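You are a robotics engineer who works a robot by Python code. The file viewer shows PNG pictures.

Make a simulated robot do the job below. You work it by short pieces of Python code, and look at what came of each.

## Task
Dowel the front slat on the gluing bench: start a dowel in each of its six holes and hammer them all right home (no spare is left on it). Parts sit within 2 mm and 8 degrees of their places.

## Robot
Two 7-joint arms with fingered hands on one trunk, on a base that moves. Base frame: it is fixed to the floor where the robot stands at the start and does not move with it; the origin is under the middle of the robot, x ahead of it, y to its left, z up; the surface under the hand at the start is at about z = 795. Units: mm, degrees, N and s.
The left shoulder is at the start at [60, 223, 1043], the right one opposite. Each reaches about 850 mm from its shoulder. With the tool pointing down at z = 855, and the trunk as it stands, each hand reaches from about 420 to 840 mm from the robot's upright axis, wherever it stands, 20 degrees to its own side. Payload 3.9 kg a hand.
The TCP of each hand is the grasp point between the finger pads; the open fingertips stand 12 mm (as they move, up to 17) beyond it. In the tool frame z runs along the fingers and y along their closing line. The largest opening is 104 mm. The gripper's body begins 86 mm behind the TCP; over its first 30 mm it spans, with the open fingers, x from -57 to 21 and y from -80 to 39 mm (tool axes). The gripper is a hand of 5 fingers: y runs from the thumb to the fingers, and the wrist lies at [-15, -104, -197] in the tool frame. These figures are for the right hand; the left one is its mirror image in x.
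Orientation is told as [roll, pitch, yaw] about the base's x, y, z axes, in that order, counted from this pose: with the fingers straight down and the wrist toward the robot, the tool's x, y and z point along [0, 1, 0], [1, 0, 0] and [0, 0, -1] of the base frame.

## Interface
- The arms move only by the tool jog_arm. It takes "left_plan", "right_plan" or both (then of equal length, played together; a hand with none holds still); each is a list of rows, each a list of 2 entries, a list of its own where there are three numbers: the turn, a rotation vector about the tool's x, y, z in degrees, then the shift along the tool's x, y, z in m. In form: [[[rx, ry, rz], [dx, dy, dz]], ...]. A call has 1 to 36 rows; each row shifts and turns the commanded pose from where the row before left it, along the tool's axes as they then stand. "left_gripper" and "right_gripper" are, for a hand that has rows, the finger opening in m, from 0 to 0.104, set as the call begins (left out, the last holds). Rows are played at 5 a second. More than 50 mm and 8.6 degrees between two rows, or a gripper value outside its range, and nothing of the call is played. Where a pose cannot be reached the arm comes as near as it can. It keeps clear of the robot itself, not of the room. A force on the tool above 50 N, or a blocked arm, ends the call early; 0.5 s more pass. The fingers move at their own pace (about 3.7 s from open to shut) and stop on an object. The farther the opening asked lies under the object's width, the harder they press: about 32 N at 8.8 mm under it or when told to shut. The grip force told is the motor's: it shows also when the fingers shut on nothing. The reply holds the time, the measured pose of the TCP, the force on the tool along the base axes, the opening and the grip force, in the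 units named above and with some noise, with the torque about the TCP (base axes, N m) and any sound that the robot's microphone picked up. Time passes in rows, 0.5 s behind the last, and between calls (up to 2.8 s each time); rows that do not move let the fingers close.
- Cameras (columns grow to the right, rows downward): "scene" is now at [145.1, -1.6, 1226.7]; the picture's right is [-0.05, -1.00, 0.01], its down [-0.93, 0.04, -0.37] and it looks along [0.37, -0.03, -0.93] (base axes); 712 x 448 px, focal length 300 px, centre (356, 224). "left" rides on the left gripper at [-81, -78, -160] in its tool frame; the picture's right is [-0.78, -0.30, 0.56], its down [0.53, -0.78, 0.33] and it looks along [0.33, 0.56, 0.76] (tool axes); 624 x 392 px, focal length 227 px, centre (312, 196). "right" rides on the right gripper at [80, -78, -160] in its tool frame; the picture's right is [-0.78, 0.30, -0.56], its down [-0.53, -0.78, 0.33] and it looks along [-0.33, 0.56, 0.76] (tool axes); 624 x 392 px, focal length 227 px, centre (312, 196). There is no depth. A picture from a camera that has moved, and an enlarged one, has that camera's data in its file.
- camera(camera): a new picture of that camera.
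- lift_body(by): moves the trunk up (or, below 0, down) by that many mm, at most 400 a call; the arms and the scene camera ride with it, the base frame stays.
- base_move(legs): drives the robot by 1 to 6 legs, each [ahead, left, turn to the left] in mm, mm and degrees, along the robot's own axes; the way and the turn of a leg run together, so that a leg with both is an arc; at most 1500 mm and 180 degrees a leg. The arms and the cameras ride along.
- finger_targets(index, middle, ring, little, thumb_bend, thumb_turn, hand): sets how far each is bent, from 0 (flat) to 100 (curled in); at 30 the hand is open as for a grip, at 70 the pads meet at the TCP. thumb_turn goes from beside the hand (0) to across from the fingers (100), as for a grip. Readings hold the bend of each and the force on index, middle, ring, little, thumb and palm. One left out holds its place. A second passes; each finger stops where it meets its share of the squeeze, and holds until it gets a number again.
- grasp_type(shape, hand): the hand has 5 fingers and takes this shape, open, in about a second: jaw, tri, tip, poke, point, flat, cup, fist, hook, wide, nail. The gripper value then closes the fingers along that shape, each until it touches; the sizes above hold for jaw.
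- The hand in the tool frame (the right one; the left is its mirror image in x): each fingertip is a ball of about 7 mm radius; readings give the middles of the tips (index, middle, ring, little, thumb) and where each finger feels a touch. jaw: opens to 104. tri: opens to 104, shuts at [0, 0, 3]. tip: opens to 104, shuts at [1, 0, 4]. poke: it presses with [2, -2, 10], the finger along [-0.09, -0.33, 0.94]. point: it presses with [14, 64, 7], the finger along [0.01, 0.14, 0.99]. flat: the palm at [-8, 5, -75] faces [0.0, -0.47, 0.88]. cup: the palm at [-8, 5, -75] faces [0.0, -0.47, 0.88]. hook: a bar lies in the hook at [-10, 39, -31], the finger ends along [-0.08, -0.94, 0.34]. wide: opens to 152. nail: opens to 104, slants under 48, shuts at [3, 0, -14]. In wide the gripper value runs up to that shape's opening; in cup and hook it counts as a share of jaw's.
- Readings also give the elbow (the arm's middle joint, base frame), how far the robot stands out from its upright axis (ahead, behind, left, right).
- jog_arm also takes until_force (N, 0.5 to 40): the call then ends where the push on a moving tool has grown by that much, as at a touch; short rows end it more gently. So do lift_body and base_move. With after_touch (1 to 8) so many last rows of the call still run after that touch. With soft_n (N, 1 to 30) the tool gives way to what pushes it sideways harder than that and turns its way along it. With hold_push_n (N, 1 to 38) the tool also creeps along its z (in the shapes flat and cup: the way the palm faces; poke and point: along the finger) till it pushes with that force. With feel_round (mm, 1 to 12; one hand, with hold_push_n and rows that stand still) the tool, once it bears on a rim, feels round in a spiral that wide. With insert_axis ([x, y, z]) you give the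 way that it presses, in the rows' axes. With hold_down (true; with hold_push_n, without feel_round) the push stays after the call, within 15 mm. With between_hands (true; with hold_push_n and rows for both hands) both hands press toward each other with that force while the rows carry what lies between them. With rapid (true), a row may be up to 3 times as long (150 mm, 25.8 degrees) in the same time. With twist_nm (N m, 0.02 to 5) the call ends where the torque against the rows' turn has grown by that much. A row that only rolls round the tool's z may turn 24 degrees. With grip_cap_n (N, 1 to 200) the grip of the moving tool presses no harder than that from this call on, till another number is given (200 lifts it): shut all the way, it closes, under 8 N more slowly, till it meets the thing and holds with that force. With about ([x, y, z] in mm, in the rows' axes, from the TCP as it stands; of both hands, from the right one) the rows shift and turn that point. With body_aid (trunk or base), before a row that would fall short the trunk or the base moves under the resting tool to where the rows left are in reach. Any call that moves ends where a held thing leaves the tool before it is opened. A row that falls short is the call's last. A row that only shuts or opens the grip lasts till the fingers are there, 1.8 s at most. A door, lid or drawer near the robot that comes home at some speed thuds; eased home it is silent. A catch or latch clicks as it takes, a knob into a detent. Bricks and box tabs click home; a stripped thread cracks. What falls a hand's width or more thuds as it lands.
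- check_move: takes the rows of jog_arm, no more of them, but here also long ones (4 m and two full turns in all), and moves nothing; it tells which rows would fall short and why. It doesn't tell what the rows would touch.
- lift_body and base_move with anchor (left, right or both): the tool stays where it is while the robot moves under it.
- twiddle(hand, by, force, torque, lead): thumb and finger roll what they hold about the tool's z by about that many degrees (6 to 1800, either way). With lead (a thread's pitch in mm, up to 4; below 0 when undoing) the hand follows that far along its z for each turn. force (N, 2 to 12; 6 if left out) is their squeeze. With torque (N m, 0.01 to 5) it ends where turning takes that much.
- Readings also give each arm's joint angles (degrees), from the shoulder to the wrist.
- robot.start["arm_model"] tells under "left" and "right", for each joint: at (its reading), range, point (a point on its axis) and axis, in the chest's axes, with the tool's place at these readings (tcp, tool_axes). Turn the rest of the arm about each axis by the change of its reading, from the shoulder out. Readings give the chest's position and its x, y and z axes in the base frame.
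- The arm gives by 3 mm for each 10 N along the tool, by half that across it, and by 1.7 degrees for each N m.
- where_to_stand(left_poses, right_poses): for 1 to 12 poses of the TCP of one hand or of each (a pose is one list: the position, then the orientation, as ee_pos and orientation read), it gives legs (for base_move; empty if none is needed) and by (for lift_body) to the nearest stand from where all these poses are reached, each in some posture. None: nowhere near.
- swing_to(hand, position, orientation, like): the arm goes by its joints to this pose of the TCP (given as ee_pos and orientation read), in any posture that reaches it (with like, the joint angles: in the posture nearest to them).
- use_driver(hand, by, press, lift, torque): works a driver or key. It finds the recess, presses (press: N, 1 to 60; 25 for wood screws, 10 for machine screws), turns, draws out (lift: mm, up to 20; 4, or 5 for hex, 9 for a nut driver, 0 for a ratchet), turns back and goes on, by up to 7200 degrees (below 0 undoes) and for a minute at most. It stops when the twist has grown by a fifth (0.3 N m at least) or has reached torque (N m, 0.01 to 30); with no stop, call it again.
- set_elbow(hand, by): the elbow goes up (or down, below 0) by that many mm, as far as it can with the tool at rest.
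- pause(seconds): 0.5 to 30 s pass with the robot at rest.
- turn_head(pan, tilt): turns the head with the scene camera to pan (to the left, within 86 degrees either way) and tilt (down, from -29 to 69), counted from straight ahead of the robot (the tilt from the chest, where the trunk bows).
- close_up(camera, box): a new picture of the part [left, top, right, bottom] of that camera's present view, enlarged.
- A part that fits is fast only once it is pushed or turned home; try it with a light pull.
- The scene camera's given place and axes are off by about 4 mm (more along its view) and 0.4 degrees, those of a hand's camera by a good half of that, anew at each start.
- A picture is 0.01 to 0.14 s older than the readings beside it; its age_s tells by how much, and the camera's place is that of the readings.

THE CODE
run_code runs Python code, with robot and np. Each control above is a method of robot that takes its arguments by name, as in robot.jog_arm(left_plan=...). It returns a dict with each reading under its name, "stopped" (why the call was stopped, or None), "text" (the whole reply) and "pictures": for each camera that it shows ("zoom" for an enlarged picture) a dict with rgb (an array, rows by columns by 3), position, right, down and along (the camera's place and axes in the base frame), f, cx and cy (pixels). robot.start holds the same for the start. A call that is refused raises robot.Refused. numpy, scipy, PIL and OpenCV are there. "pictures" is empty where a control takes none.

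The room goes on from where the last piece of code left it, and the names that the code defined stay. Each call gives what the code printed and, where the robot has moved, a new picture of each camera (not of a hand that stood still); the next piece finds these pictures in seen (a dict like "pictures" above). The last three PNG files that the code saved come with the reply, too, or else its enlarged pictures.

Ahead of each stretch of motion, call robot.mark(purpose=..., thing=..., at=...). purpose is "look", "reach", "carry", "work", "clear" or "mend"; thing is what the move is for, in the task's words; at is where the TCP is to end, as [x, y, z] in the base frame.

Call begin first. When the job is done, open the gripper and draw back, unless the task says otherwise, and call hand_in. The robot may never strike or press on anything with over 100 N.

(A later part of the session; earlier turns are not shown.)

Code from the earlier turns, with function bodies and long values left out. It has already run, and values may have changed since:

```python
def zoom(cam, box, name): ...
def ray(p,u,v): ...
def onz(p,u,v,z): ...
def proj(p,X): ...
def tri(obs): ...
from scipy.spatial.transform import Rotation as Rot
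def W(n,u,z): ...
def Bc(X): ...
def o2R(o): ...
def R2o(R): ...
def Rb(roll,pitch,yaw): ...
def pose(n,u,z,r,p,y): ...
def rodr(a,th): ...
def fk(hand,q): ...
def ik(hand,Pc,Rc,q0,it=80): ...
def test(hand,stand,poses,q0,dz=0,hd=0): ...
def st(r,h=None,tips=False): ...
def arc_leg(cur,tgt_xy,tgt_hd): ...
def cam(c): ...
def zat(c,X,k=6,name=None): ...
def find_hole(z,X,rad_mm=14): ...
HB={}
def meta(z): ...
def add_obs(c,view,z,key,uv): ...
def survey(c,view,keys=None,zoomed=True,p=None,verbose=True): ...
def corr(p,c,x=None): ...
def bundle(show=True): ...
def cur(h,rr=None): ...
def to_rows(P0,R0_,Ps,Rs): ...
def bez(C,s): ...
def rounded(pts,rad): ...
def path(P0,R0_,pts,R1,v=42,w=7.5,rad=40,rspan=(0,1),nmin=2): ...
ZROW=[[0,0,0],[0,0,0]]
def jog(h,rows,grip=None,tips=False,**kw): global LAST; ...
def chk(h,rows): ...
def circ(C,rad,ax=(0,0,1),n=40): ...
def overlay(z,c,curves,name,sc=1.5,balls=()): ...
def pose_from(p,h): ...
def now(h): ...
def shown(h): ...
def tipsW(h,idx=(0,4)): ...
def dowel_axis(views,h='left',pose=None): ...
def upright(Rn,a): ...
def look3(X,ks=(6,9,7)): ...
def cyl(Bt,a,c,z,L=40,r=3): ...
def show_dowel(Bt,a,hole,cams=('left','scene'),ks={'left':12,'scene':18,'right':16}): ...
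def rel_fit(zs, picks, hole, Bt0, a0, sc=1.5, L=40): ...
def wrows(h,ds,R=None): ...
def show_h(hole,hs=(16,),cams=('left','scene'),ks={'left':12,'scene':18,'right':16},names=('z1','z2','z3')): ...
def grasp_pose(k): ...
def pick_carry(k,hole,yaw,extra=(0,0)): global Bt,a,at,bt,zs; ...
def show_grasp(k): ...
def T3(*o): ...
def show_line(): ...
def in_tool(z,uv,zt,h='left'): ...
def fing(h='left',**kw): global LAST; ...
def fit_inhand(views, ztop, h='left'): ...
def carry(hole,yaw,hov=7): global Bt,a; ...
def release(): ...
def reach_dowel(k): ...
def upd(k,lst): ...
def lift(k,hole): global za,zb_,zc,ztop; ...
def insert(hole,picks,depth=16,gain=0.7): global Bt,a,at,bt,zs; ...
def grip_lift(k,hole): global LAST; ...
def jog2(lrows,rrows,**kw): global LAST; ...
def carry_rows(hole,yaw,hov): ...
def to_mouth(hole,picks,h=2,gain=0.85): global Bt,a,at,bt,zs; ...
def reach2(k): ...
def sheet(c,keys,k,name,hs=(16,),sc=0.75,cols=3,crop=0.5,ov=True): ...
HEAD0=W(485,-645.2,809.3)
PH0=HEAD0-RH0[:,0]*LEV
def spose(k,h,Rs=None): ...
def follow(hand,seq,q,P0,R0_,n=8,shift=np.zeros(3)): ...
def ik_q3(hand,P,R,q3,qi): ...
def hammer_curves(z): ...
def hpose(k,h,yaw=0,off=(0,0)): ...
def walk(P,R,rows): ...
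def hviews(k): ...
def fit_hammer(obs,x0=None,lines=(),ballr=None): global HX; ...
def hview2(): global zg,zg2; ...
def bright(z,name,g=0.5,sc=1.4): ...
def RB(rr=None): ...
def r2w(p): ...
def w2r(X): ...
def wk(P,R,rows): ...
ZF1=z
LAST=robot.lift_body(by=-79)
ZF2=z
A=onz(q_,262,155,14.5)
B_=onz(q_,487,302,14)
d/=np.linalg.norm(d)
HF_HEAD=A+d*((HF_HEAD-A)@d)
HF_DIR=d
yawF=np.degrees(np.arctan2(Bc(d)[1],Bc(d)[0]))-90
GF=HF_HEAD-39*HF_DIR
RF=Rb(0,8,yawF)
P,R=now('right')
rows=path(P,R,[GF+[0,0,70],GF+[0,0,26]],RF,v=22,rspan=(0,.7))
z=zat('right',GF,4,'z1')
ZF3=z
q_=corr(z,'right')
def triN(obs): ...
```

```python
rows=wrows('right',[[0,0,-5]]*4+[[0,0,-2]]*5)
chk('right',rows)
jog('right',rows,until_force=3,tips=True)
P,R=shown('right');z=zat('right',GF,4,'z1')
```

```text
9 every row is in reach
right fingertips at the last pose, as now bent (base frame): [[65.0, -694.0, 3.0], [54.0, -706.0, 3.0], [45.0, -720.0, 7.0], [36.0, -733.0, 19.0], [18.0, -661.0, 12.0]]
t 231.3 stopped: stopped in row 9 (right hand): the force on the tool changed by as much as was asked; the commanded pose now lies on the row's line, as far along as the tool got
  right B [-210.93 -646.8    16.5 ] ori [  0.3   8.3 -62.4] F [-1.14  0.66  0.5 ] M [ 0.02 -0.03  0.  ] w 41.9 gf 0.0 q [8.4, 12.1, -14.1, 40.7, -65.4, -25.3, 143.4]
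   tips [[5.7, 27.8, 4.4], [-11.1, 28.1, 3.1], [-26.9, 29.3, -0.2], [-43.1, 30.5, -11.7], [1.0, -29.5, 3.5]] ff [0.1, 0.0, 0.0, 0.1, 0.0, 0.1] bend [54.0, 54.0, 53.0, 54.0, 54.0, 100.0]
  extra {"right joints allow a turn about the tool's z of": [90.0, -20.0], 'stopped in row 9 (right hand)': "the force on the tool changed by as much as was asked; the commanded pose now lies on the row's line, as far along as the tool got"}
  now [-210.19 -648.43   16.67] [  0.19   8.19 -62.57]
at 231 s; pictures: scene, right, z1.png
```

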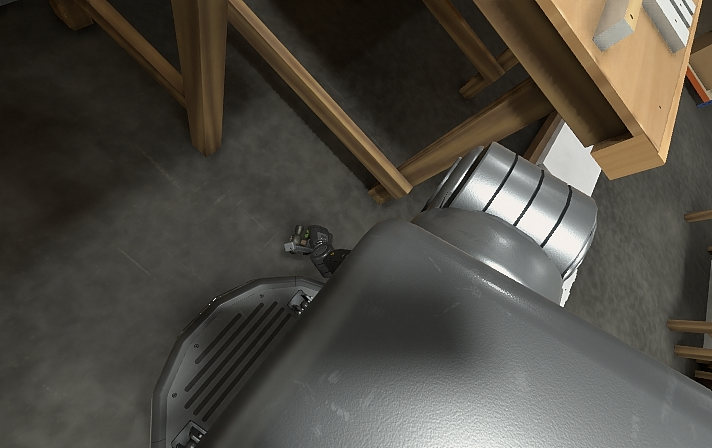

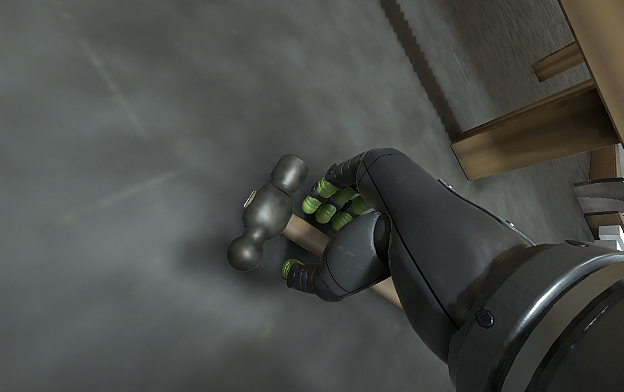

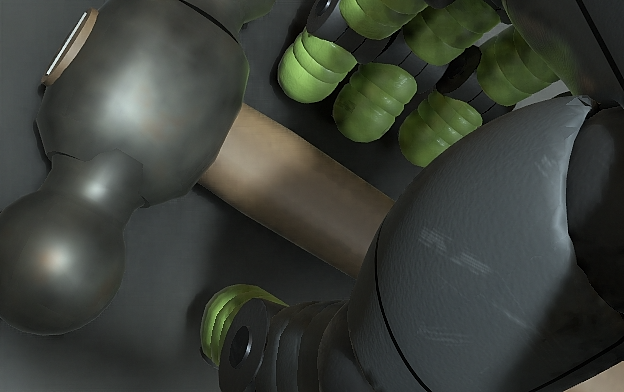

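```python
rows=[ZROW,ZROW]+wrows('right',[[0,0,-0.4]]*2)+[ZROW]*4
jog('right',rows,grip=0,grip_cap_n=20,tips=True)
z=zat('right',GF,4,'z1')
rows=wrows('right',[[0,0,4],[0,0,8],[0,0,8],[0,0,5]])+[ZROW]*3
jog('right',rows,tips=True)
P,R=shown('right');z=zat('right',P,4,'z2')
```

```text
t 234.2 stopped: None
  right B [-213.81 -646.74   15.6 ] ori [  0.3   8.4 -62.4] F [-1.49  1.12  0.8 ] M [ 0.05 -0.01  0.03] w 13.4 gf 20.3 q [8.4, 12.0, -14.3, 40.4, -66.0, -25.1, 144.1]
   tips [[5.6, 15.1, 4.4], [-11.5, 13.7, 4.5], [-28.0, 13.2, -0.1], [-43.3, 11.9, -11.8], [1.2, -12.8, 1.5]] ff [9.5, 4.3, 2.5, 0.0, 17.2, 0.0] bend [64.0, 65.0, 66.0, 68.0, 65.0, 100.0]
  extra {'left_mean force': [-0.33, 0.04, 0.04], 'right_mean force': [-0.95, 0.8, 0.09], 'right_touch': [[6.0, 9.5, 2.8], [-10.3, 9.0, 2.0], [-27.4, 8.0, 1.0], None, [1.2, -9.3, 4.8]], "right joints allow a turn about the tool's z of": [90.0, -20.0]}
t 235.9 stopped: None
  right B [-210.59 -648.12   41.1 ] ori [  0.2   8.4 -62.5] F [-0.3   0.33 -3.8 ] M [0.03 0.01 0.01] w 12.7 gf 20.4 q [1.9, 13.7, -12.4, 53.9, -53.6, -28.4, 130.1]
   tips [[5.8, 14.8, 4.5], [-11.5, 13.7, 4.5], [-26.7, 12.6, -0.6], [-43.3, 11.9, -11.8], [1.7, -12.8, 3.2]] ff [10.4, 4.6, 2.7, 0.1, 16.0, 0.0] bend [64.0, 65.0, 66.0, 68.0, 65.0, 100.0]
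  extra {'left_mean force': [0.13, 0.05, -0.07], 'right_mean force': [-0.23, -0.09, -4.16], 'right_touch': [[7.1, 11.4, 2.9], [-9.9, 8.3, 2.7], [-27.9, 8.5, 0.4], None, [0.8, -9.5, 3.6]], "right joints allow a turn about the tool's z of": [120.0, -30.0]}
  now [-210.62 -650.68   40.17] [  0.12   8.19 -62.56]
at 236 s; pictures: scene, right, z1.png, z2.png
```

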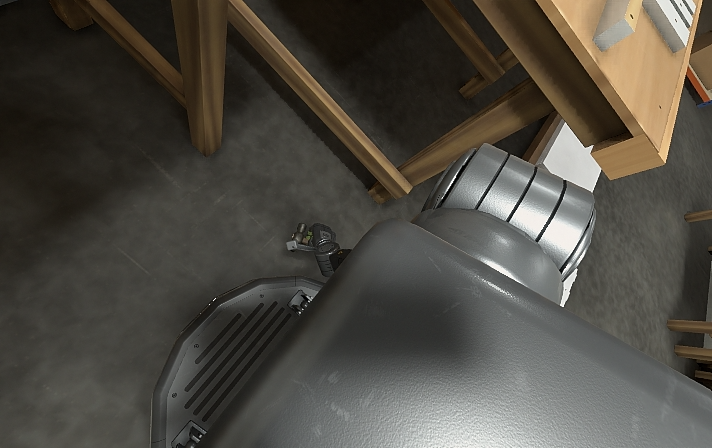

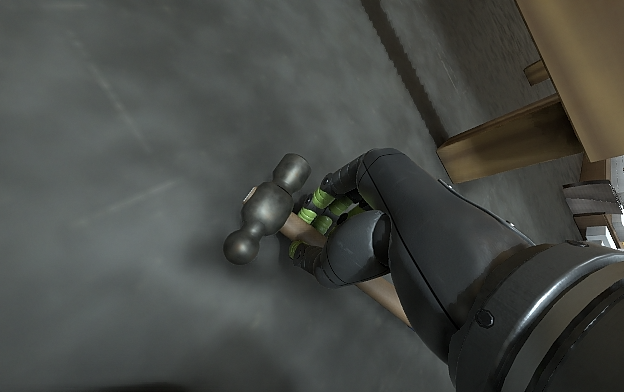

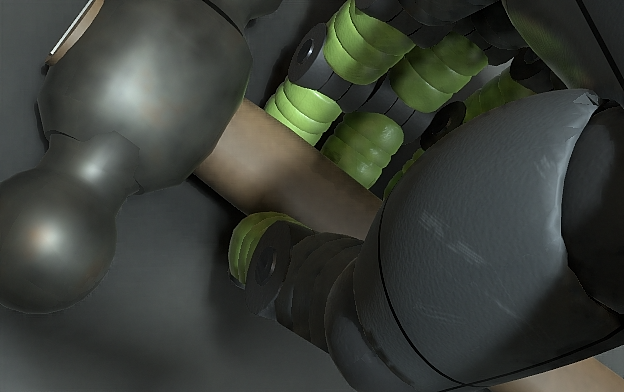

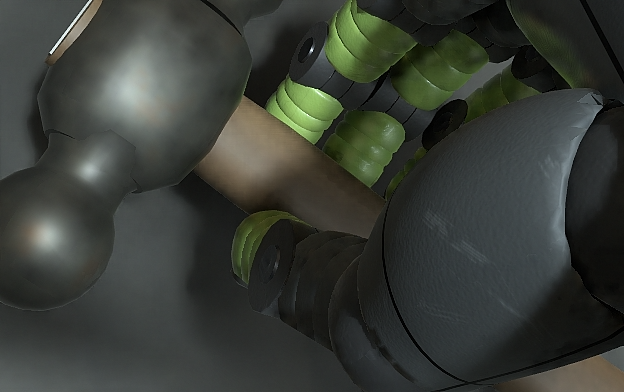

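```python
robot.mark(purpose='mend',thing='fallen hammer',at=W(170,-705,812).tolist())
P,R=now('right')
rows=path(P,R,[r2w([195,-345,140])],R,v=22);chk('right',rows)
jog('right',rows,tips=True)
assert LAST['right_gripper_width']>10
LAST=robot.lift_body(by=279);st(LAST,None,True)
print(w2r(LAST['chest position']),LAST['chest axes'],LAST['trunk travel left (down, up)'])
P,R=shown('right');z=zat('right',P,4,'z2')
```

```text
8 every row is in reach
right fingertips at the last pose, as now bent (base frame): [[75.0, -663.0, 134.0], [63.0, -675.0, 134.0], [52.0, -687.0, 138.0], [42.0, -700.0, 150.0], [50.0, -649.0, 139.0]]
t 237.7 stopped: None
  right B [-184.89 -633.09  140.8 ] ori [  0.2   8.4 -62.5] F [-0.32  0.02 -3.9 ] M [-0.01  0.02  0.01] w 12.6 gf 19.6 q [-11.6, 20.6, -12.7, 88.7, -32.3, -45.8, 110.1]
   tips [[5.8, 14.8, 4.5], [-11.5, 13.7, 4.5], [-27.9, 12.6, 0.1], [-43.3, 11.9, -11.8], [1.7, -12.8, 3.2]] ff [10.2, 4.7, 2.6, 0.0, 15.7, 0.0] bend [64.0, 65.0, 66.0, 68.0, 65.0, 100.0]
  extra {'right_touch': [[6.5, 11.3, 2.3], [-9.3, 8.7, 3.6], [-26.5, 7.9, 0.9], None, [-0.1, -8.4, 3.5]], "right joints allow a turn about the tool's z of": [230.0, -320.0]}
t 241.7 stopped: None
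  left B [  10.73  141.84 1188.3 ] ori [ -0.1 -25.3  15.1] F [ 0.36 -0.46  0.1 ] M [-0.01 -0.01 -0.03] w 12.2 gf 0.0 q [51.9, 107.5, -21.6, 128.3, 71.4, -61.3, 52.1]
   tips [[-1.4, 18.2, 5.8], [11.2, 6.7, 4.6], [25.4, -7.2, -55.0], [36.7, -7.8, -62.1], [1.6, -8.5, 3.1]] ff [0.0, 0.0, 0.0, 0.0, 0.0, 0.0] bend [59.0, 70.0, 95.0, 96.0, 69.0, 100.0]
  right B [-186.47 -633.54  419.  ] ori [  0.2   8.1 -62.3] F [ 0.15 -0.7  -5.  ] M [-0.02  0.03 -0.01] w 12.9 gf 20.0 q [-14.9, -2.5, 15.8, 65.8, -35.1, -33.3, 74.8]
   tips [[5.2, 14.1, 4.1], [-11.0, 13.5, 3.1], [-28.2, 12.7, 0.7], [-43.3, 11.9, -11.8], [-0.8, -13.2, 3.7]] ff [9.7, 4.7, 2.3, 0.0, 15.3, 0.0] bend [65.0, 66.0, 66.0, 68.0, 65.0, 100.0]
  extra {'right_touch': [[4.7, 9.9, 2.4], [-11.1, 9.1, 0.9], [-27.2, 7.4, 0.4], None, [-1.4, -9.9, 3.6]]}
[ -16.8     0.38 1164.9 ] [[0.9248, 0.3778, -0.0448], [-0.3782, 0.9257, -0.0011], [0.0411, 0.018, 0.999]] [-280.0, 112.0]
  now [-186.35 -635.27  419.99] [ -0.08   8.15 -62.39]
at 242 s; pictures: scene, right, left, z2.png
```

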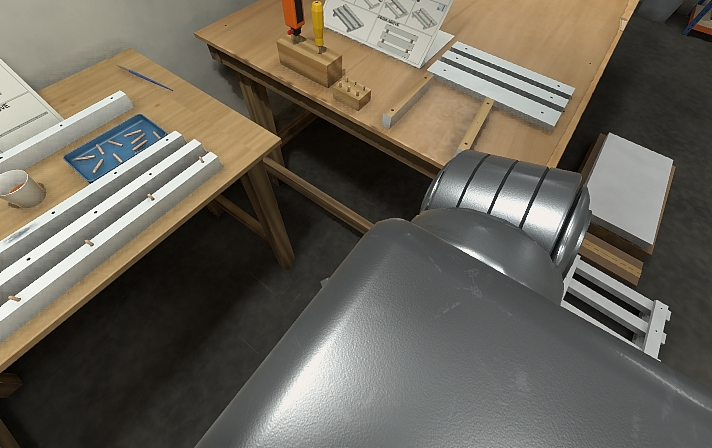

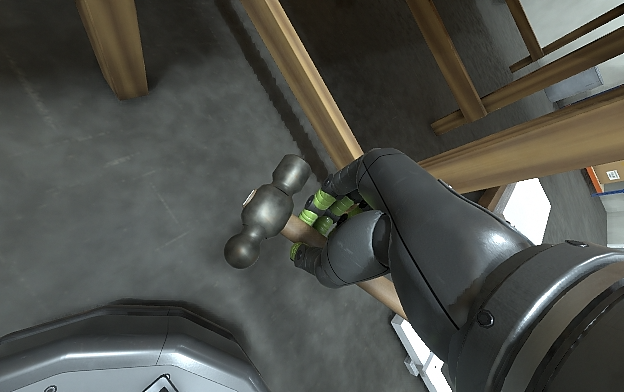

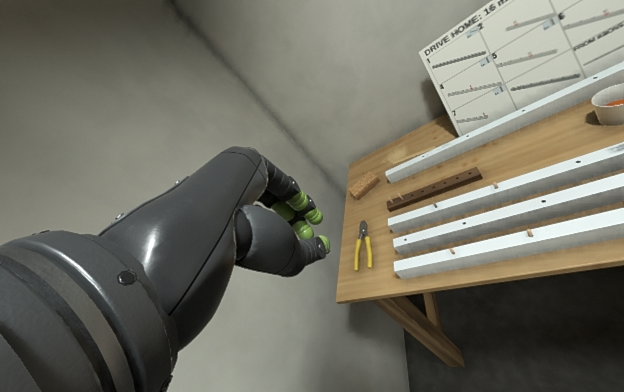

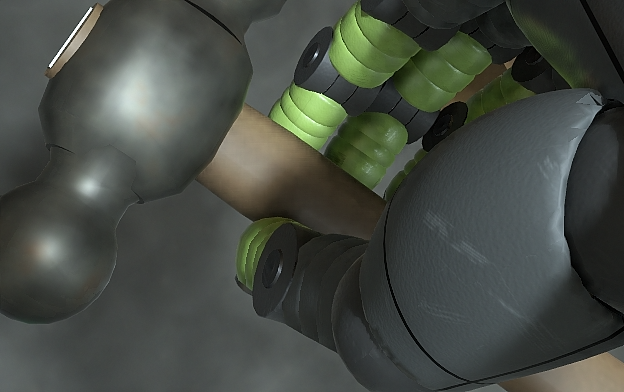

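```python
cam('scene');z=zat('scene',W(200,-670,795),4,'z1');ZC=z
q_=corr(z,'scene');print(proj(q_,W(150,-724,795)),proj(q_,W(203.3,-537.3,836)))
cp=np.array(LAST['chest position']);cR=np.array(LAST['chest axes']).T
```

```text
[473.33 214.91] [161.18 303.97]
at 242 s; pictures: z1.png
```

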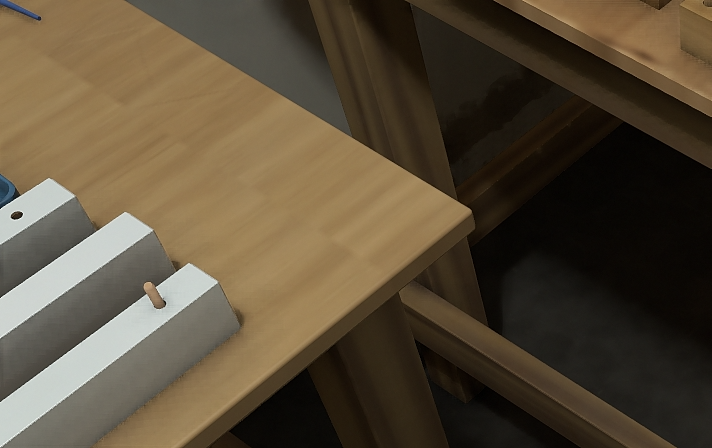

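```python
COR=onz(q_,471,210,795);print(Bc(COR),Bc(onz(q_,178,447,795)),Bc(onz(q_,128,0,795)),'f6',Bc(onz(q_,160,304,836)))
P,R=now('right')
q0=np.array(LAST['right_joint angles'])
def xdir(yaw): return Rb(0,0,yaw)[:,0]
psi=-50
HC=W(150,-724,810)+xdir(psi)*68;print('head',Bc(HC),'butt',Bc(HC-269*xdir(psi)))
PD=HC-39*xdir(psi);RD=Rb(0,8,psi)
def gp(head,R,loc=(118,5,-58)): return head-R@np.array(loc,float)
seq=[(W(-40,-680,700),Rb(0,8,-58)),(W(40,-700,850),Rb(0,8,-54)),(PD+[0,0,30],RD),(PD,RD)]
Rg=Rb(0,-75,psi)
seq+=[(gp(HC,Rb(0,-30,psi),(150,-20,40)),Rb(0,-30,psi)),(gp(HC,Rg),Rg)]
for k,yw in [('f6',-60),('f5',-60),('f4',-60),('f3',-50),('f2',-45),('f1',-45)]:
    Rs=Rb(0,15,yw);hb=HB[k];seq.append((gp(W(hb[0],hb[1],903),Rs),Rs))
follow('right',seq,q0,P,R)
```

```text
[ 154.23 -726.33  795.  ] [ 153.52 -487.72  795.  ] [ 494.53 -728.59  795.  ] f6 [ 203.79 -536.91  836.  ]
head [ 202.09 -680.29  810.  ] butt [  -3.97 -853.2   810.  ]
[ -40. -680.  700.] err 0.0 mg 24 [ -7.  17.   8. 113.  -6. -88.  55.] elb [-390.17 -615.38  851.46]
[  40. -700.  850.] err 0.0 mg 4 [  18.   21.   10.  113.   -2. -111.   41.] elb [-257.53 -640.3   876.05]
[ 172.22 -705.36  840.  ] err 0.0 mg 6 [ 39.  13.  10.  81. -12. -95.  32.] elb [-154.24 -595.48  918.71]
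[ 172.22 -705.36  810.  ] err 0.0 mg 20 [ 38.   8.  17.  79. -18. -90.  28.] elb [-155.62 -566.19  910.25]
[  85.46 -774.66  854.64] err 0.0 mg 27 [  6.  11.  15. 112. -30. -64.  38.] elb [-316.95 -586.47  845.15]
[ 146.88 -798.06  790.16] err 0.0 mg 32 [  13.   20.   -9.   60. -107.  -63.  128.] elb [-281.04 -625.52  863.13]
[ 273.93 -467.21  848.27] err 0.0 mg 15 [ 65.  -8.   1.  38. -24. -91.  65.] elb [ -62.63 -468.98 1031.21]
[ 225.27 -347.42  848.27] err 0.0 mg 12 [  62.   -8.  -33.   48.    2. -103.   86.] elb [ -72.75 -458.36 1014.41]
[ 175.99 -225.75  848.27] err 0.0 mg 10 [ 77. -13. -79.  41.  49. -97. 113.] elb [ -55.45 -422.57 1083.23]
[ 136.4  -124.89  848.27] err 101.7 mg 0 [ 81. -23. -91.  27.  60. -90. 108.] elb [ -73.31 -368.48 1103.1 ]
[ 94.32 -15.86 848.27] err 262.0 mg 0 [ 79. -23. -90.  30.  57. -95. 114.] elb [ -74.83 -368.49 1096.29]
[ 47.72  99.34 848.27] err 545.7 mg 0 [ 79. -23. -88.   2.  57. -79.  91.] elb [ -74.95 -368.51 1095.77]
at 242 s; pictures: none, as the robot has not moved
```

```python
COR=W(152,-725,795)
HC=COR+[0,0,15]+xdir(psi)*75
RD=Rb(0,8,psi);fw=Rb(0,0,psi)[:,1]
RD=Rot.from_rotvec(np.radians(3)*np.cross(xdir(psi),[0,0,1])).as_matrix()@RD;print(Bc(RD[:,0]))
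PD=HC-39*xdir(psi);PD[2]=809
P,R=now('right')
rows=path(P,R,[W(-30,-670,740),W(60,-690,860),PD+[0,0,55],PD+[0,0,10]],RD,v=36,rad=45);chk('right',rows)
for P_,R_ in walk(P,R,rows): print(np.round(Bc(P_)),'butt',np.round(Bc(P_-230*R_[:,0])),'head front',np.round(Bc(P_+R_@[56,50,0])))
```

```text
[0.76 0.64 0.05]
21 every row is in reach
right fingertips at the last pose, as now bent (base frame): [[438.0, -589.0, 814.0], [430.0, -603.0, 814.0], [422.0, -618.0, 815.0], [415.0, -633.0, 827.0], [411.0, -581.0, 818.0]]
[-183. -636.  427.] butt [-386. -743.  427.] head front [-110. -654.  420.]
[-173. -638.  446.] butt [-376. -747.  446.] head front [-101. -655.  439.]
[-158. -642.  477.] butt [-360. -752.  477.] head front [ -85. -658.  471.]
[-143. -645.  509.] butt [-343. -758.  507.] head front [ -70. -660.  502.]
[-128. -648.  540.] butt [-327. -764.  538.] head front [ -55. -663.  533.]
[-113. -652.  571.] butt [-310. -770.  568.] head front [ -39. -665.  564.]
[ -97. -655.  602.] butt [-294. -775.  598.] head front [ -24. -668.  596.]
[ -82. -658.  633.] butt [-277. -781.  629.] head front [  -8. -670.  627.]
[ -67. -662.  664.] butt [-260. -786.  659.] head front [   7. -673.  658.]
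[ -52. -665.  695.] butt [-244. -792.  690.] head front [  22. -675.  690.]
[ -36. -669.  726.] butt [-226. -798.  720.] head front [  39. -678.  721.]
[ -18. -673.  755.] butt [-206. -804.  749.] head front [  57. -681.  750.]
[   3. -677.  783.] butt [-185. -811.  776.] head front [  77. -685.  778.]
[  23. -682.  811.] butt [-162. -817.  803.] head front [  98. -689.  806.]
[  45. -686.  838.] butt [-139. -824.  829.] head front [ 120. -692.  833.]
[  74. -691.  856.] butt [-108. -831.  846.] head front [ 149. -696.  851.]
[ 108. -695.  862.] butt [ -73. -837.  851.] head front [ 183. -699.  857.]
[ 143. -698.  862.] butt [ -36. -842.  852.] head front [ 218. -702.  858.]
[ 173. -701.  847.] butt [  -5. -847.  836.] head front [ 248. -704.  843.]
[ 179. -702.  827.] butt [   3. -849.  815.] head front [ 254. -704.  823.]
[ 180. -702.  819.] butt [   4. -849.  807.] head front [ 255. -704.  815.]
at 242 s; pictures: scene
```

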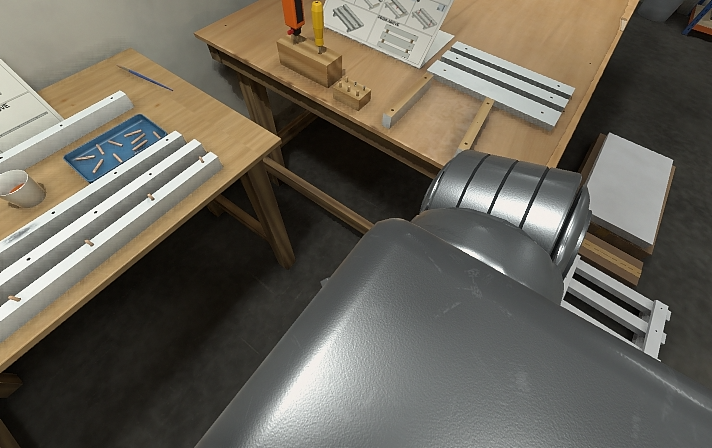

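```python
robot.mark(purpose='mend',thing='fallen hammer',at=PD.tolist())
jog('right',rows,tips=True)
assert LAST['stopped'] is None and LAST['right_gripper_width']>10
jog('right',wrows('right',[[0,0,-2.5]]*2+[[0,0,-1.5]]*7),until_force=3.5,tips=True)
P,R=shown('right');cam('scene');z=zat('scene',COR,4,'z1');z=zat('right',P,2.5,'z2')
```

```text
t 246.9 stopped: None
  right B [ 181.51 -703.47  818.4 ] ori [  3.3   8.1 -49.4] F [-0.43  0.81 -4.4 ] M [ 0.01 -0.    0.04] w 12.2 gf 20.4 q [36.0, 26.9, -6.0, 80.7, 7.5, -91.1, 48.4]
   tips [[5.2, 14.1, 4.1], [-12.2, 12.7, 2.7], [-26.6, 12.3, 1.3], [-43.3, 11.9, -11.8], [-0.8, -13.2, 3.7]] ff [10.3, 3.9, 2.5, 0.1, 15.2, 0.0] bend [65.0, 66.0, 66.0, 68.0, 65.0, 100.0]
  extra {'right_touch': [[4.7, 10.0, 2.3], [-11.3, 8.4, 2.1], [-25.7, 7.5, 0.0], None, [0.1, -9.0, 3.9]], "right joints allow a turn about the tool's z of": [80.0, -110.0]}
t 249.2 stopped: stopped in row 9 (right hand): the force on the tool changed by as much as was asked; the commanded pose now lies on the row's line, as far along as the tool got
  right B [ 178.36 -702.45  808.3 ] ori [  3.3   8.1 -49.4] F [ 0.3  -1.41 -3.1 ] M [0.01 0.02 0.01] w 12.5 gf 20.1 q [35.0, 26.6, -5.9, 80.3, 7.3, -89.7, 48.7]
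   tips [[5.9, 13.2, 3.7], [-11.1, 12.7, 4.3], [-27.9, 12.3, 0.4], [-43.3, 11.9, -11.8], [-0.8, -13.2, 3.7]] ff [11.7, 4.0, 2.9, 0.0, 16.9, 0.1] bend [66.0, 65.0, 66.0, 68.0, 65.0, 100.0]
  extra {'right_touch': [[6.0, 8.5, 2.7], [-11.2, 8.2, 3.2], [-27.6, 7.7, 1.8], None, [-0.4, -9.4, 4.1]], "right joints allow a turn about the tool's z of": [80.0, -110.0], 'stopped in row 9 (right hand)': "the force on the tool changed by as much as was asked; the commanded pose now lies on the row's line, as far along as the tool got"}
  now [ 179.53 -703.49  808.89] [  3.39   7.99 -49.45]
at 249 s; pictures: scene, right, z1.png, z2.png
```

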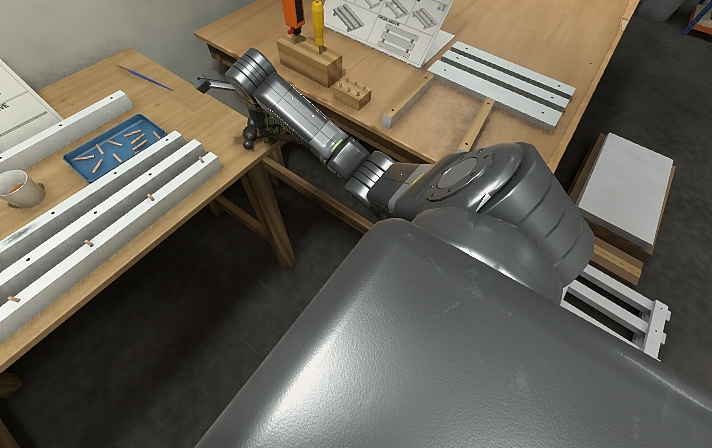

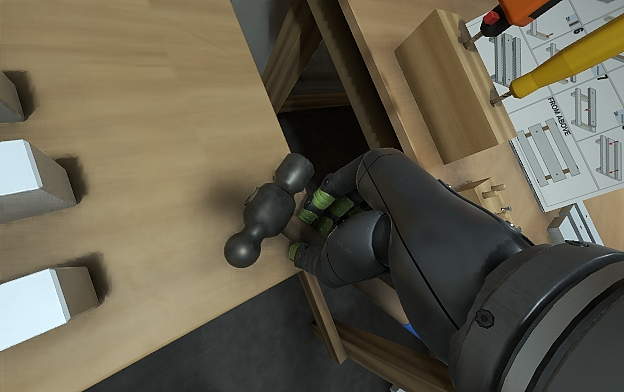

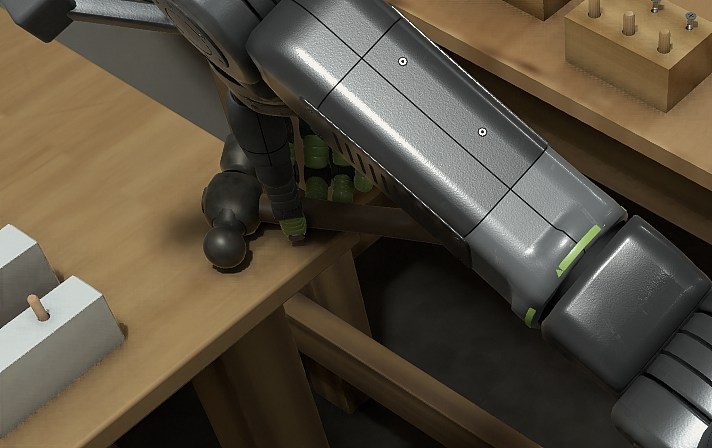

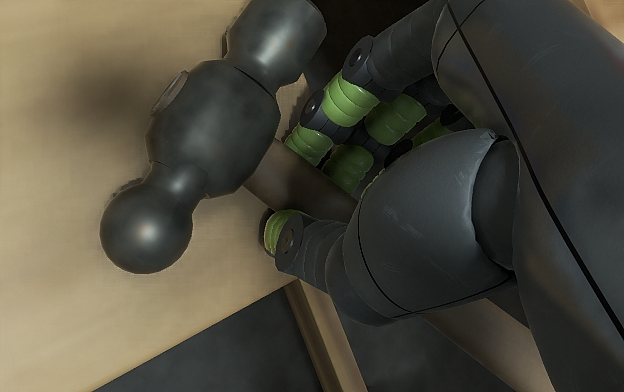

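```python
jog('right',[ZROW]*4,grip=40,tips=True)
z=zat('right',P,2.5,'z2');cam('scene');z=zat('scene',COR,4,'z1')
```

```text
t 251.5 stopped: None
  right B [ 177.98 -703.16  810.8 ] ori [  3.4   7.7 -49.4] F [ 1.21 -1.01  2.6 ] M [-0.06 -0.04  0.01] w 41.1 gf 0.1 q [35.0, 26.6, -6.0, 80.4, 7.0, -89.6, 48.8]
   tips [[6.0, 26.6, 4.1], [-10.8, 30.0, 4.4], [-26.2, 27.8, 1.0], [-42.1, 29.4, -11.8], [-1.0, -28.2, 2.8]] ff [2.4, 3.1, 0.0, 0.1, 0.0, 0.0] bend [55.0, 52.0, 55.0, 54.0, 55.0, 100.0]
  extra {'left_mean force': [-0.08, -0.08, 0.06], 'right_mean force': [0.06, -0.4, 1.35], 'right_touch': [[3.6, 28.3, 11.7], [-7.6, 29.1, 11.9], None, None, None], "right joints allow a turn about the tool's z of": [80.0, -110.0]}
at 252 s; pictures: scene, right, z2.png, z1.png
```

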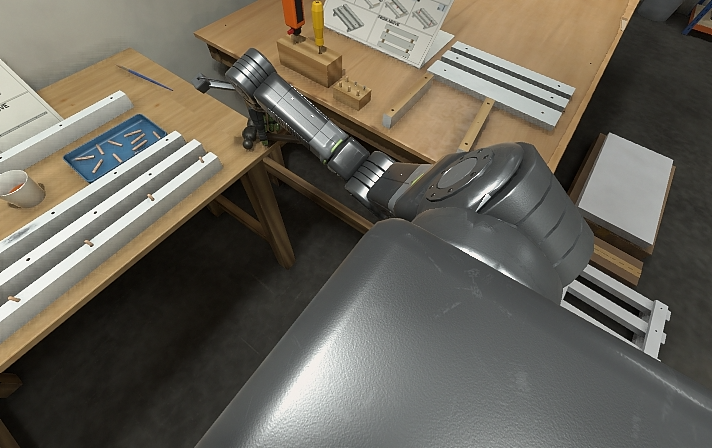

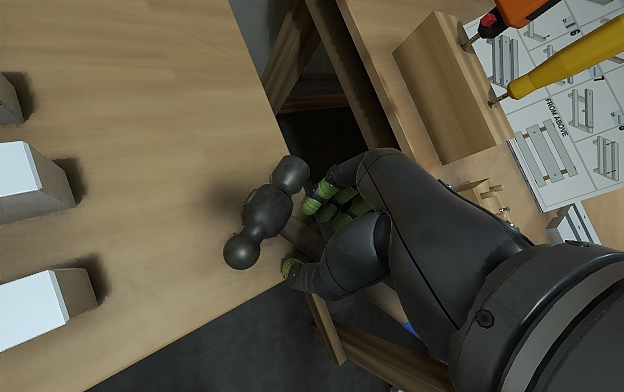

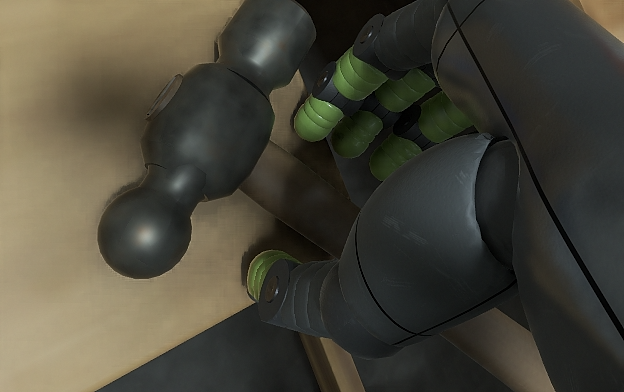

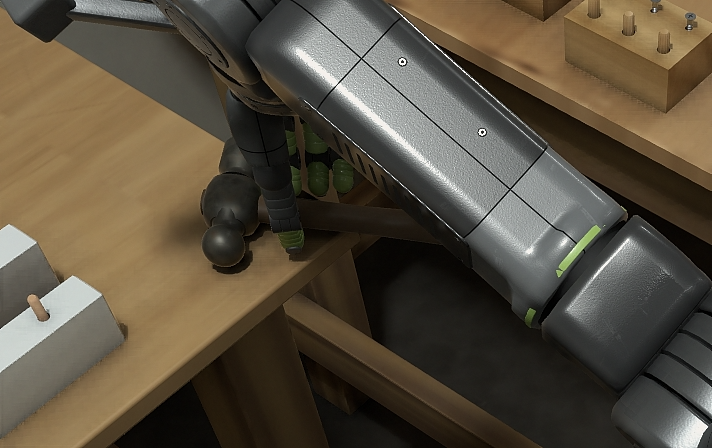

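```python
P,R=now('right')
R1=Rb(0,-40,psi);P1=gp(HC,R1,(120,-30,45))
robot.mark(purpose='reach',thing='hammer',at=gp(HC,Rb(0,-75,psi)).tolist())
rows=path(P,R,[P+[0,0,45],P1],R1,v=25,rad=25,rspan=(.2,1));chk('right',rows)
jog('right',rows,grip_cap_n=200)
LAST=robot.grasp_type(shape='hook',hand='right');st(LAST,'right',True)
P,R=shown('right');cam('scene');z=zat('scene',P,3,'z1');ZS=z;z=zat('right',HC,2,'z2');ZR=z
```

```text
11 every row is in reach
right fingertips at the last pose, as now bent (base frame): [[403.0, -661.0, 877.0], [397.0, -678.0, 878.0], [386.0, -690.0, 881.0], [373.0, -700.0, 891.0], [362.0, -646.0, 842.0]]
t 254.7 stopped: None
  right B [ 112.95 -749.55  861.9 ] ori [  0.1 -39.5 -49.7] F [-0.84  0.33  0.3 ] M [-0.01  0.01 -0.01] w 40.3 gf 0.1 q [7.3, 35.7, -12.9, 109.0, -35.6, -76.0, 73.3]
  extra {"right joints allow a turn about the tool's z of": [290.0, -300.0]}
t 256.3 stopped: None
  right B [ 112.95 -749.55  861.9 ] ori [  0.2 -39.5 -49.7] F [ 0.41 -0.05  0.5 ] M [-0.01 -0.01  0.  ] w 40.2 gf 0.0 q [7.3, 35.7, -12.8, 109.0, -35.6, -76.0, 73.3]
   tips [[7.3, 35.7, -15.6], [-10.1, 39.4, -9.4], [-28.0, 32.8, -15.7], [-47.9, 23.6, -28.0], [49.1, 48.5, -43.6]] ff [0.1, 0.0, 0.0, 0.0, 0.0, 0.0] bend [57.0, 50.0, 56.0, 64.0, 75.0, 15.0]
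  now [ 112.43 -750.25  862.21] [  0.08 -39.62 -49.8 ]
at 256 s; pictures: scene, right, z1.png, z2.png
```

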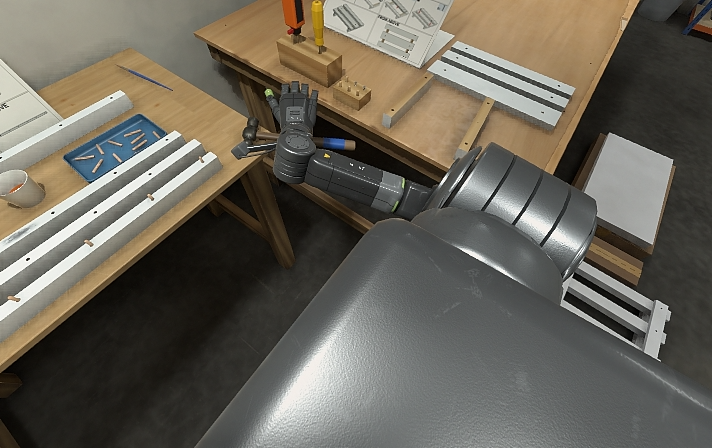

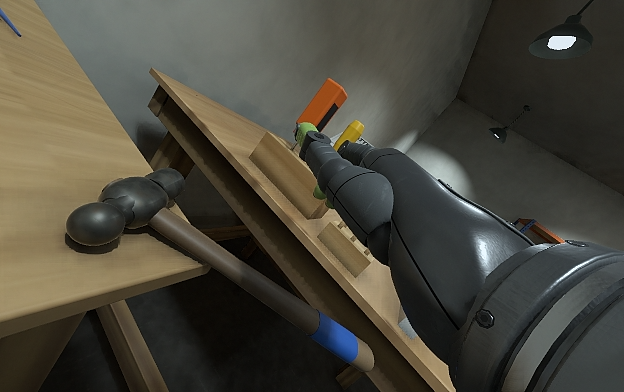

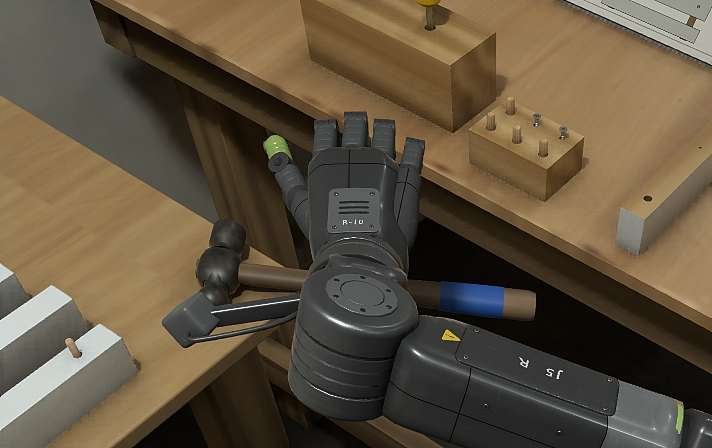

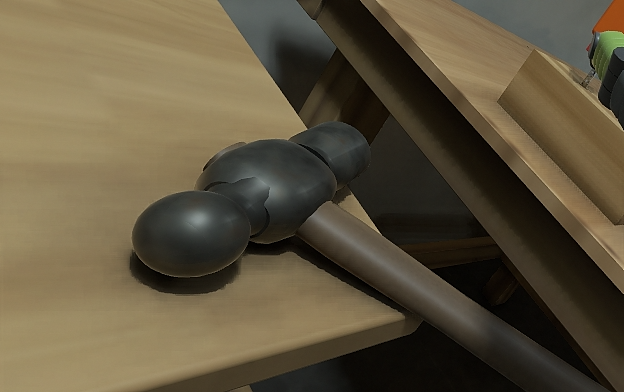

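```python
T=lambda p:P+R@np.array(p,float)
ZS2=zat('scene',T([10,20,-60]),6,None);bright(ZS2,'z1')
ZR2=zat('right',(345,185),3,None);bright(ZR2,'z2')
ZR3=zat('right',(290,310),2.5,None);bright(ZR3,'z3')
```

```text
at 256 s; pictures: z1.png, z2.png, z3.png
```

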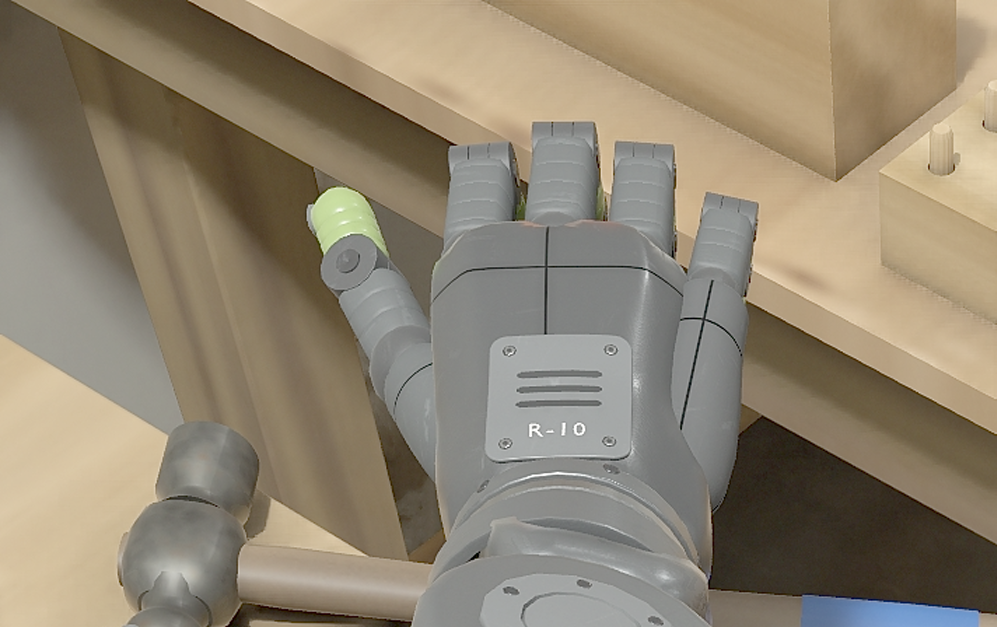

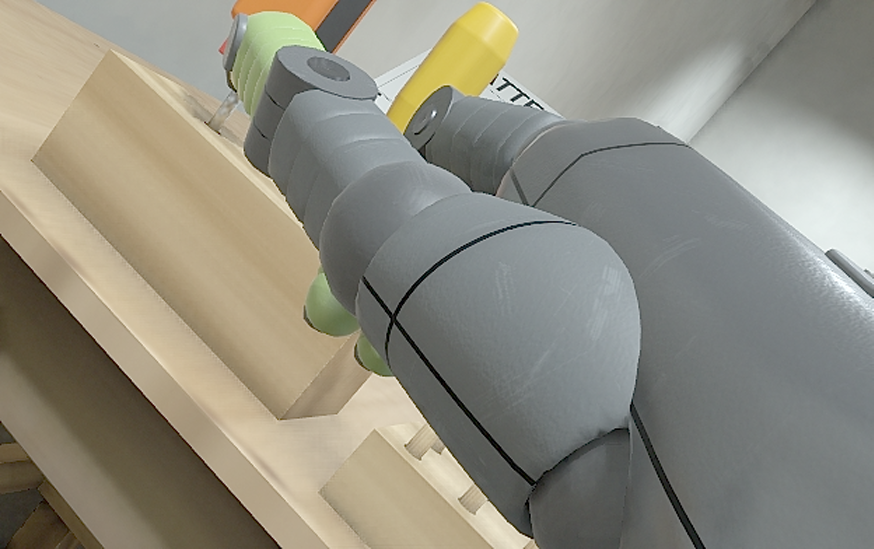

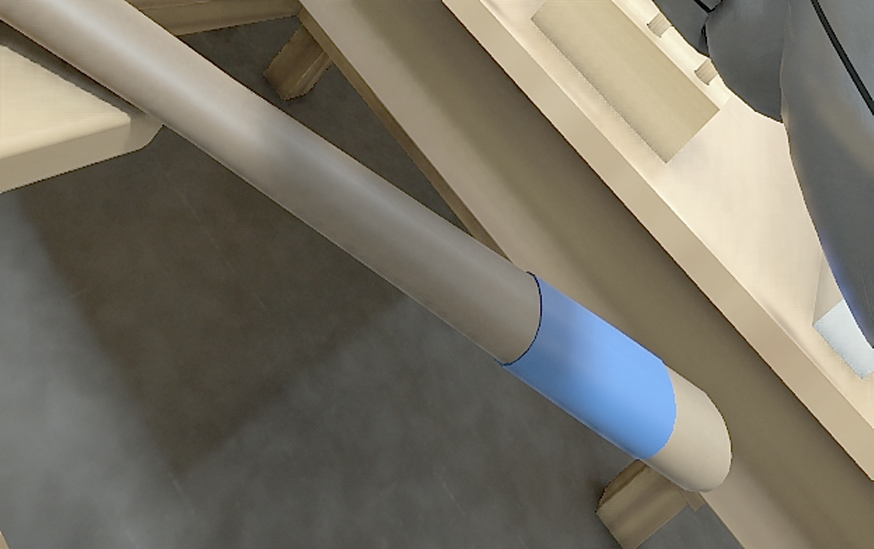

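```python
def t2(a,b):
    X,e=tri([(corr(z_,z_['cam']),uv[0]/s,uv[1]/s) for z_,uv,s in (a,b)]);return X,e
def hh(l): return -0.47*(l[1]-5)+0.88*(l[2]+75), 0.88*(l[1]-5)+0.47*(l[2]+75)
for nm,a,b in [('tip',(342,215),(270,48)),('IP',(358,272),(308,112)),('MCP',(405,368),(398,240)),('iPIP',(484,165),(452,128))]:
    X,e=t2((ZS2,a,1.4),(ZR2,b,1.4));l=(X-P)@R;print(nm,l,e,'h,s',hh(l))
out={}
for nm,a,b in [('ball',(ZS,(210,307),1),(ZR,(193,233),1)),('eye',(ZS,(219,271),1),(ZR,(268,190),1)),('b0',(ZS,(442,297),1),(ZR3,(512,316),1.4)),('b1',(ZS,(503,303),1),(ZR3,(650,408),1.4))]:
    X,e=t2(a,b);out[nm]=X;print(nm,Bc(X),(X-P)@R,e)
q_=corr(ZR3,'right');print('dia at band',np.hypot(530-497,272-360)/1.4*((out['b0']-q_['position'])@q_['along'])/ZR3['f'])
q_=corr(ZS,'scene');print('mm/px scene',((out['b0']-q_['position'])@q_['along'])/ZS['f'])
```

```text
tip [ 51.43  52.1  -41.33] [0.4, 0.4] h,s (np.float64(7.491754069256597), np.float64(57.270651364673995))
IP [ 44.92  34.03 -53.05] [1.05, 1.05] h,s (np.float64(5.674806805586018), np.float64(35.8614693878444))
MCP [ 31.67   5.92 -71.51] [0.9, 0.9] h,s (np.float64(2.641045797385758), np.float64(2.4550846227536103))
iPIP [ 12.78  63.46 -44.71] [0.33, 0.33] h,s (np.float64(-0.8174073991399098), np.float64(65.68483636807457))
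ball [ 131.48 -613.91  869.37] [102.65 -66.17 -63.93] [0.19, 0.19]
eye [ 227.04 -688.32  794.65] [127.41 -22.52  69.24] [0.3, 0.3]
b0 [  61.22 -789.61  787.03] [-64.6  -50.24  55.91] [0.47, 0.47]
b1 [  15.31 -817.47  785.88] [-117.64  -57.42   51.39] [0.96, 0.96]
dia at band 26.886039851965318
mm/px scene 0.8763434296202414
at 256 s; pictures: none, as the robot has not moved
```

```python
fing('right',index=50,middle=50,ring=50,little=50,thumb_bend=48,thumb_turn=100)
if LAST['right_bend'][5]<90: fing('right',thumb_bend=48,thumb_turn=100)
def tiltR(R_,yaw,t): return Rot.from_rotvec(np.radians(t)*np.cross(xdir(yaw),[0,0,1])).as_matrix()@R_
RG=tiltR(Rb(0,-80,psi),psi,4.5)
P,R=now('right');P1=gp(HC,RG,(116,0,35))
rows=path(P,R,[P1],RG,v=25);chk('right',rows)
for P_,R_ in walk(P,R,rows): print(np.round((HC-P_)@R_),'cam',np.round(Bc(P_+R_@[80,-78,-160])))
print('cam at grasp',Bc(gp(HC,RG,(112,9,-58))+RG@[80,-78,-160]))
```

```text
t 257.7 stopped: None
  right B [ 112.95 -749.55  861.9 ] ori [  0.1 -39.5 -49.7] F [-0.89 -0.08  0.  ] M [-0.02  0.04  0.  ] w 69.7 gf 0.0 q [7.3, 35.7, -12.8, 109.0, -35.6, -76.0, 73.3]
   tips [[5.5, 20.1, -3.1], [-10.8, 33.1, 4.1], [-26.9, 31.2, -0.8], [-45.5, 15.8, -17.9], [80.7, -8.0, -31.8]] ff [0.1, 0.0, 0.1, 0.1, 0.1, 0.1] bend [66.0, 50.0, 53.0, 67.0, 39.0, 15.0]
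  extra {'left_mean force': [0.07, -0.09, 0.01], 'right_mean force': [-0.08, 0.29, -0.17]}
t 259.0 stopped: None
  right B [ 112.95 -749.55  861.9 ] ori [  0.1 -39.5 -49.7] F [-0.82  0.65 -0.5 ] M [-0.02 -0.    0.  ] w 87.7 gf 0.0 q [7.3, 35.7, -12.8, 109.0, -35.6, -76.0, 73.3]
   tips [[6.0, 32.5, 4.3], [-10.8, 33.1, 4.1], [-26.9, 33.1, -0.4], [-47.7, 34.8, -12.9], [81.0, -27.4, -30.0]] ff [0.0, 0.1, 0.0, 0.0, 0.0, 0.0] bend [50.0, 50.0, 50.0, 50.0, 39.0, 22.0]
  extra {'left_mean force': [0.02, 0.02, 0.09], 'right_mean force': [0.15, 0.05, 0.0]}
8 every row is in reach
right fingertips at the last pose, as now bent (base frame): [[367.0, -639.0, 840.0], [359.0, -654.0, 838.0], [348.0, -666.0, 838.0], [328.0, -679.0, 839.0], [367.0, -549.0, 791.0]]
[121. -28.  43.] cam [  67. -572.  929.]
[120. -25.  39.] cam [  62. -566.  911.]
[119. -21.  35.] cam [  57. -557.  881.]
[118. -15.  32.] cam [  53. -550.  851.]
[117. -10.  31.] cam [  51. -545.  820.]
[116.  -4.  32.] cam [  51. -542.  790.]
[116.  -1.  34.] cam [  52. -540.  771.]
[116.  -0.  35.] cam [  52. -540.  764.]
cam at grasp [ 114.82 -605.35  739.73]
at 259 s; pictures: scene, right
```

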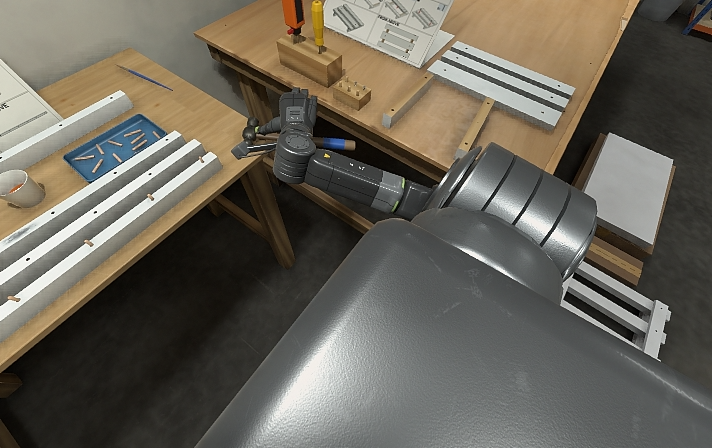

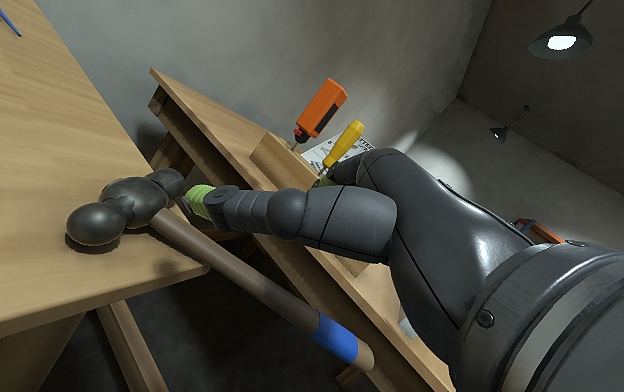

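```python
LAST=robot.grasp_type(shape='jaw',hand='right');st(LAST,'right',True)
jog('right',rows,grip=52,tips=True)
P,R=shown('right');cam('scene');ZS=zat('scene',HC-120*xdir(psi),4,'z1');ZR=zat('right',HC-80*xdir(psi),1.6,'z2')
```

```text
t 259.9 stopped: None
  right B [ 112.98 -749.46  861.9 ] ori [  0.1 -39.5 -49.7] F [-0.5   0.09 -0.4 ] M [-0.   -0.01 -0.02] w 97.6 gf 0.1 q [7.3, 35.7, -12.9, 109.0, -35.6, -76.0, 73.3]
   tips [[6.7, 57.6, 3.5], [-10.7, 58.2, 3.5], [-27.1, 57.3, 0.5], [-45.2, 54.3, -17.1], [7.1, -59.1, 2.3]] ff [0.0, 0.0, 0.1, 0.0, 0.0, 0.0] bend [31.0, 31.0, 31.0, 35.0, 33.0, 93.0]
t 262.1 stopped: None
  right B [ 100.11 -723.21  806.7 ] ori [ 24.  -79.2 -73.8] F [-0.35 -0.08 -0.4 ] M [-0.01 -0.01  0.04] w 52.2 gf 0.0 q [8.6, 25.0, -28.6, 72.9, -95.2, -84.6, 122.7]
   tips [[5.9, 33.0, 2.4], [-11.4, 32.5, 3.0], [-27.4, 32.9, 0.6], [-42.4, 36.7, -12.5], [0.2, -33.7, 4.0]] ff [0.1, 0.0, 0.1, 0.0, 0.0, 0.1] bend [51.0, 51.0, 50.0, 50.0, 50.0, 100.0]
  extra {"right joints allow a turn about the tool's z of": [80.0, -290.0]}
  now [  99.63 -722.75  808.34] [ 24.23 -79.32 -74.13]
at 262 s; pictures: scene, right, z1.png, z2.png
```

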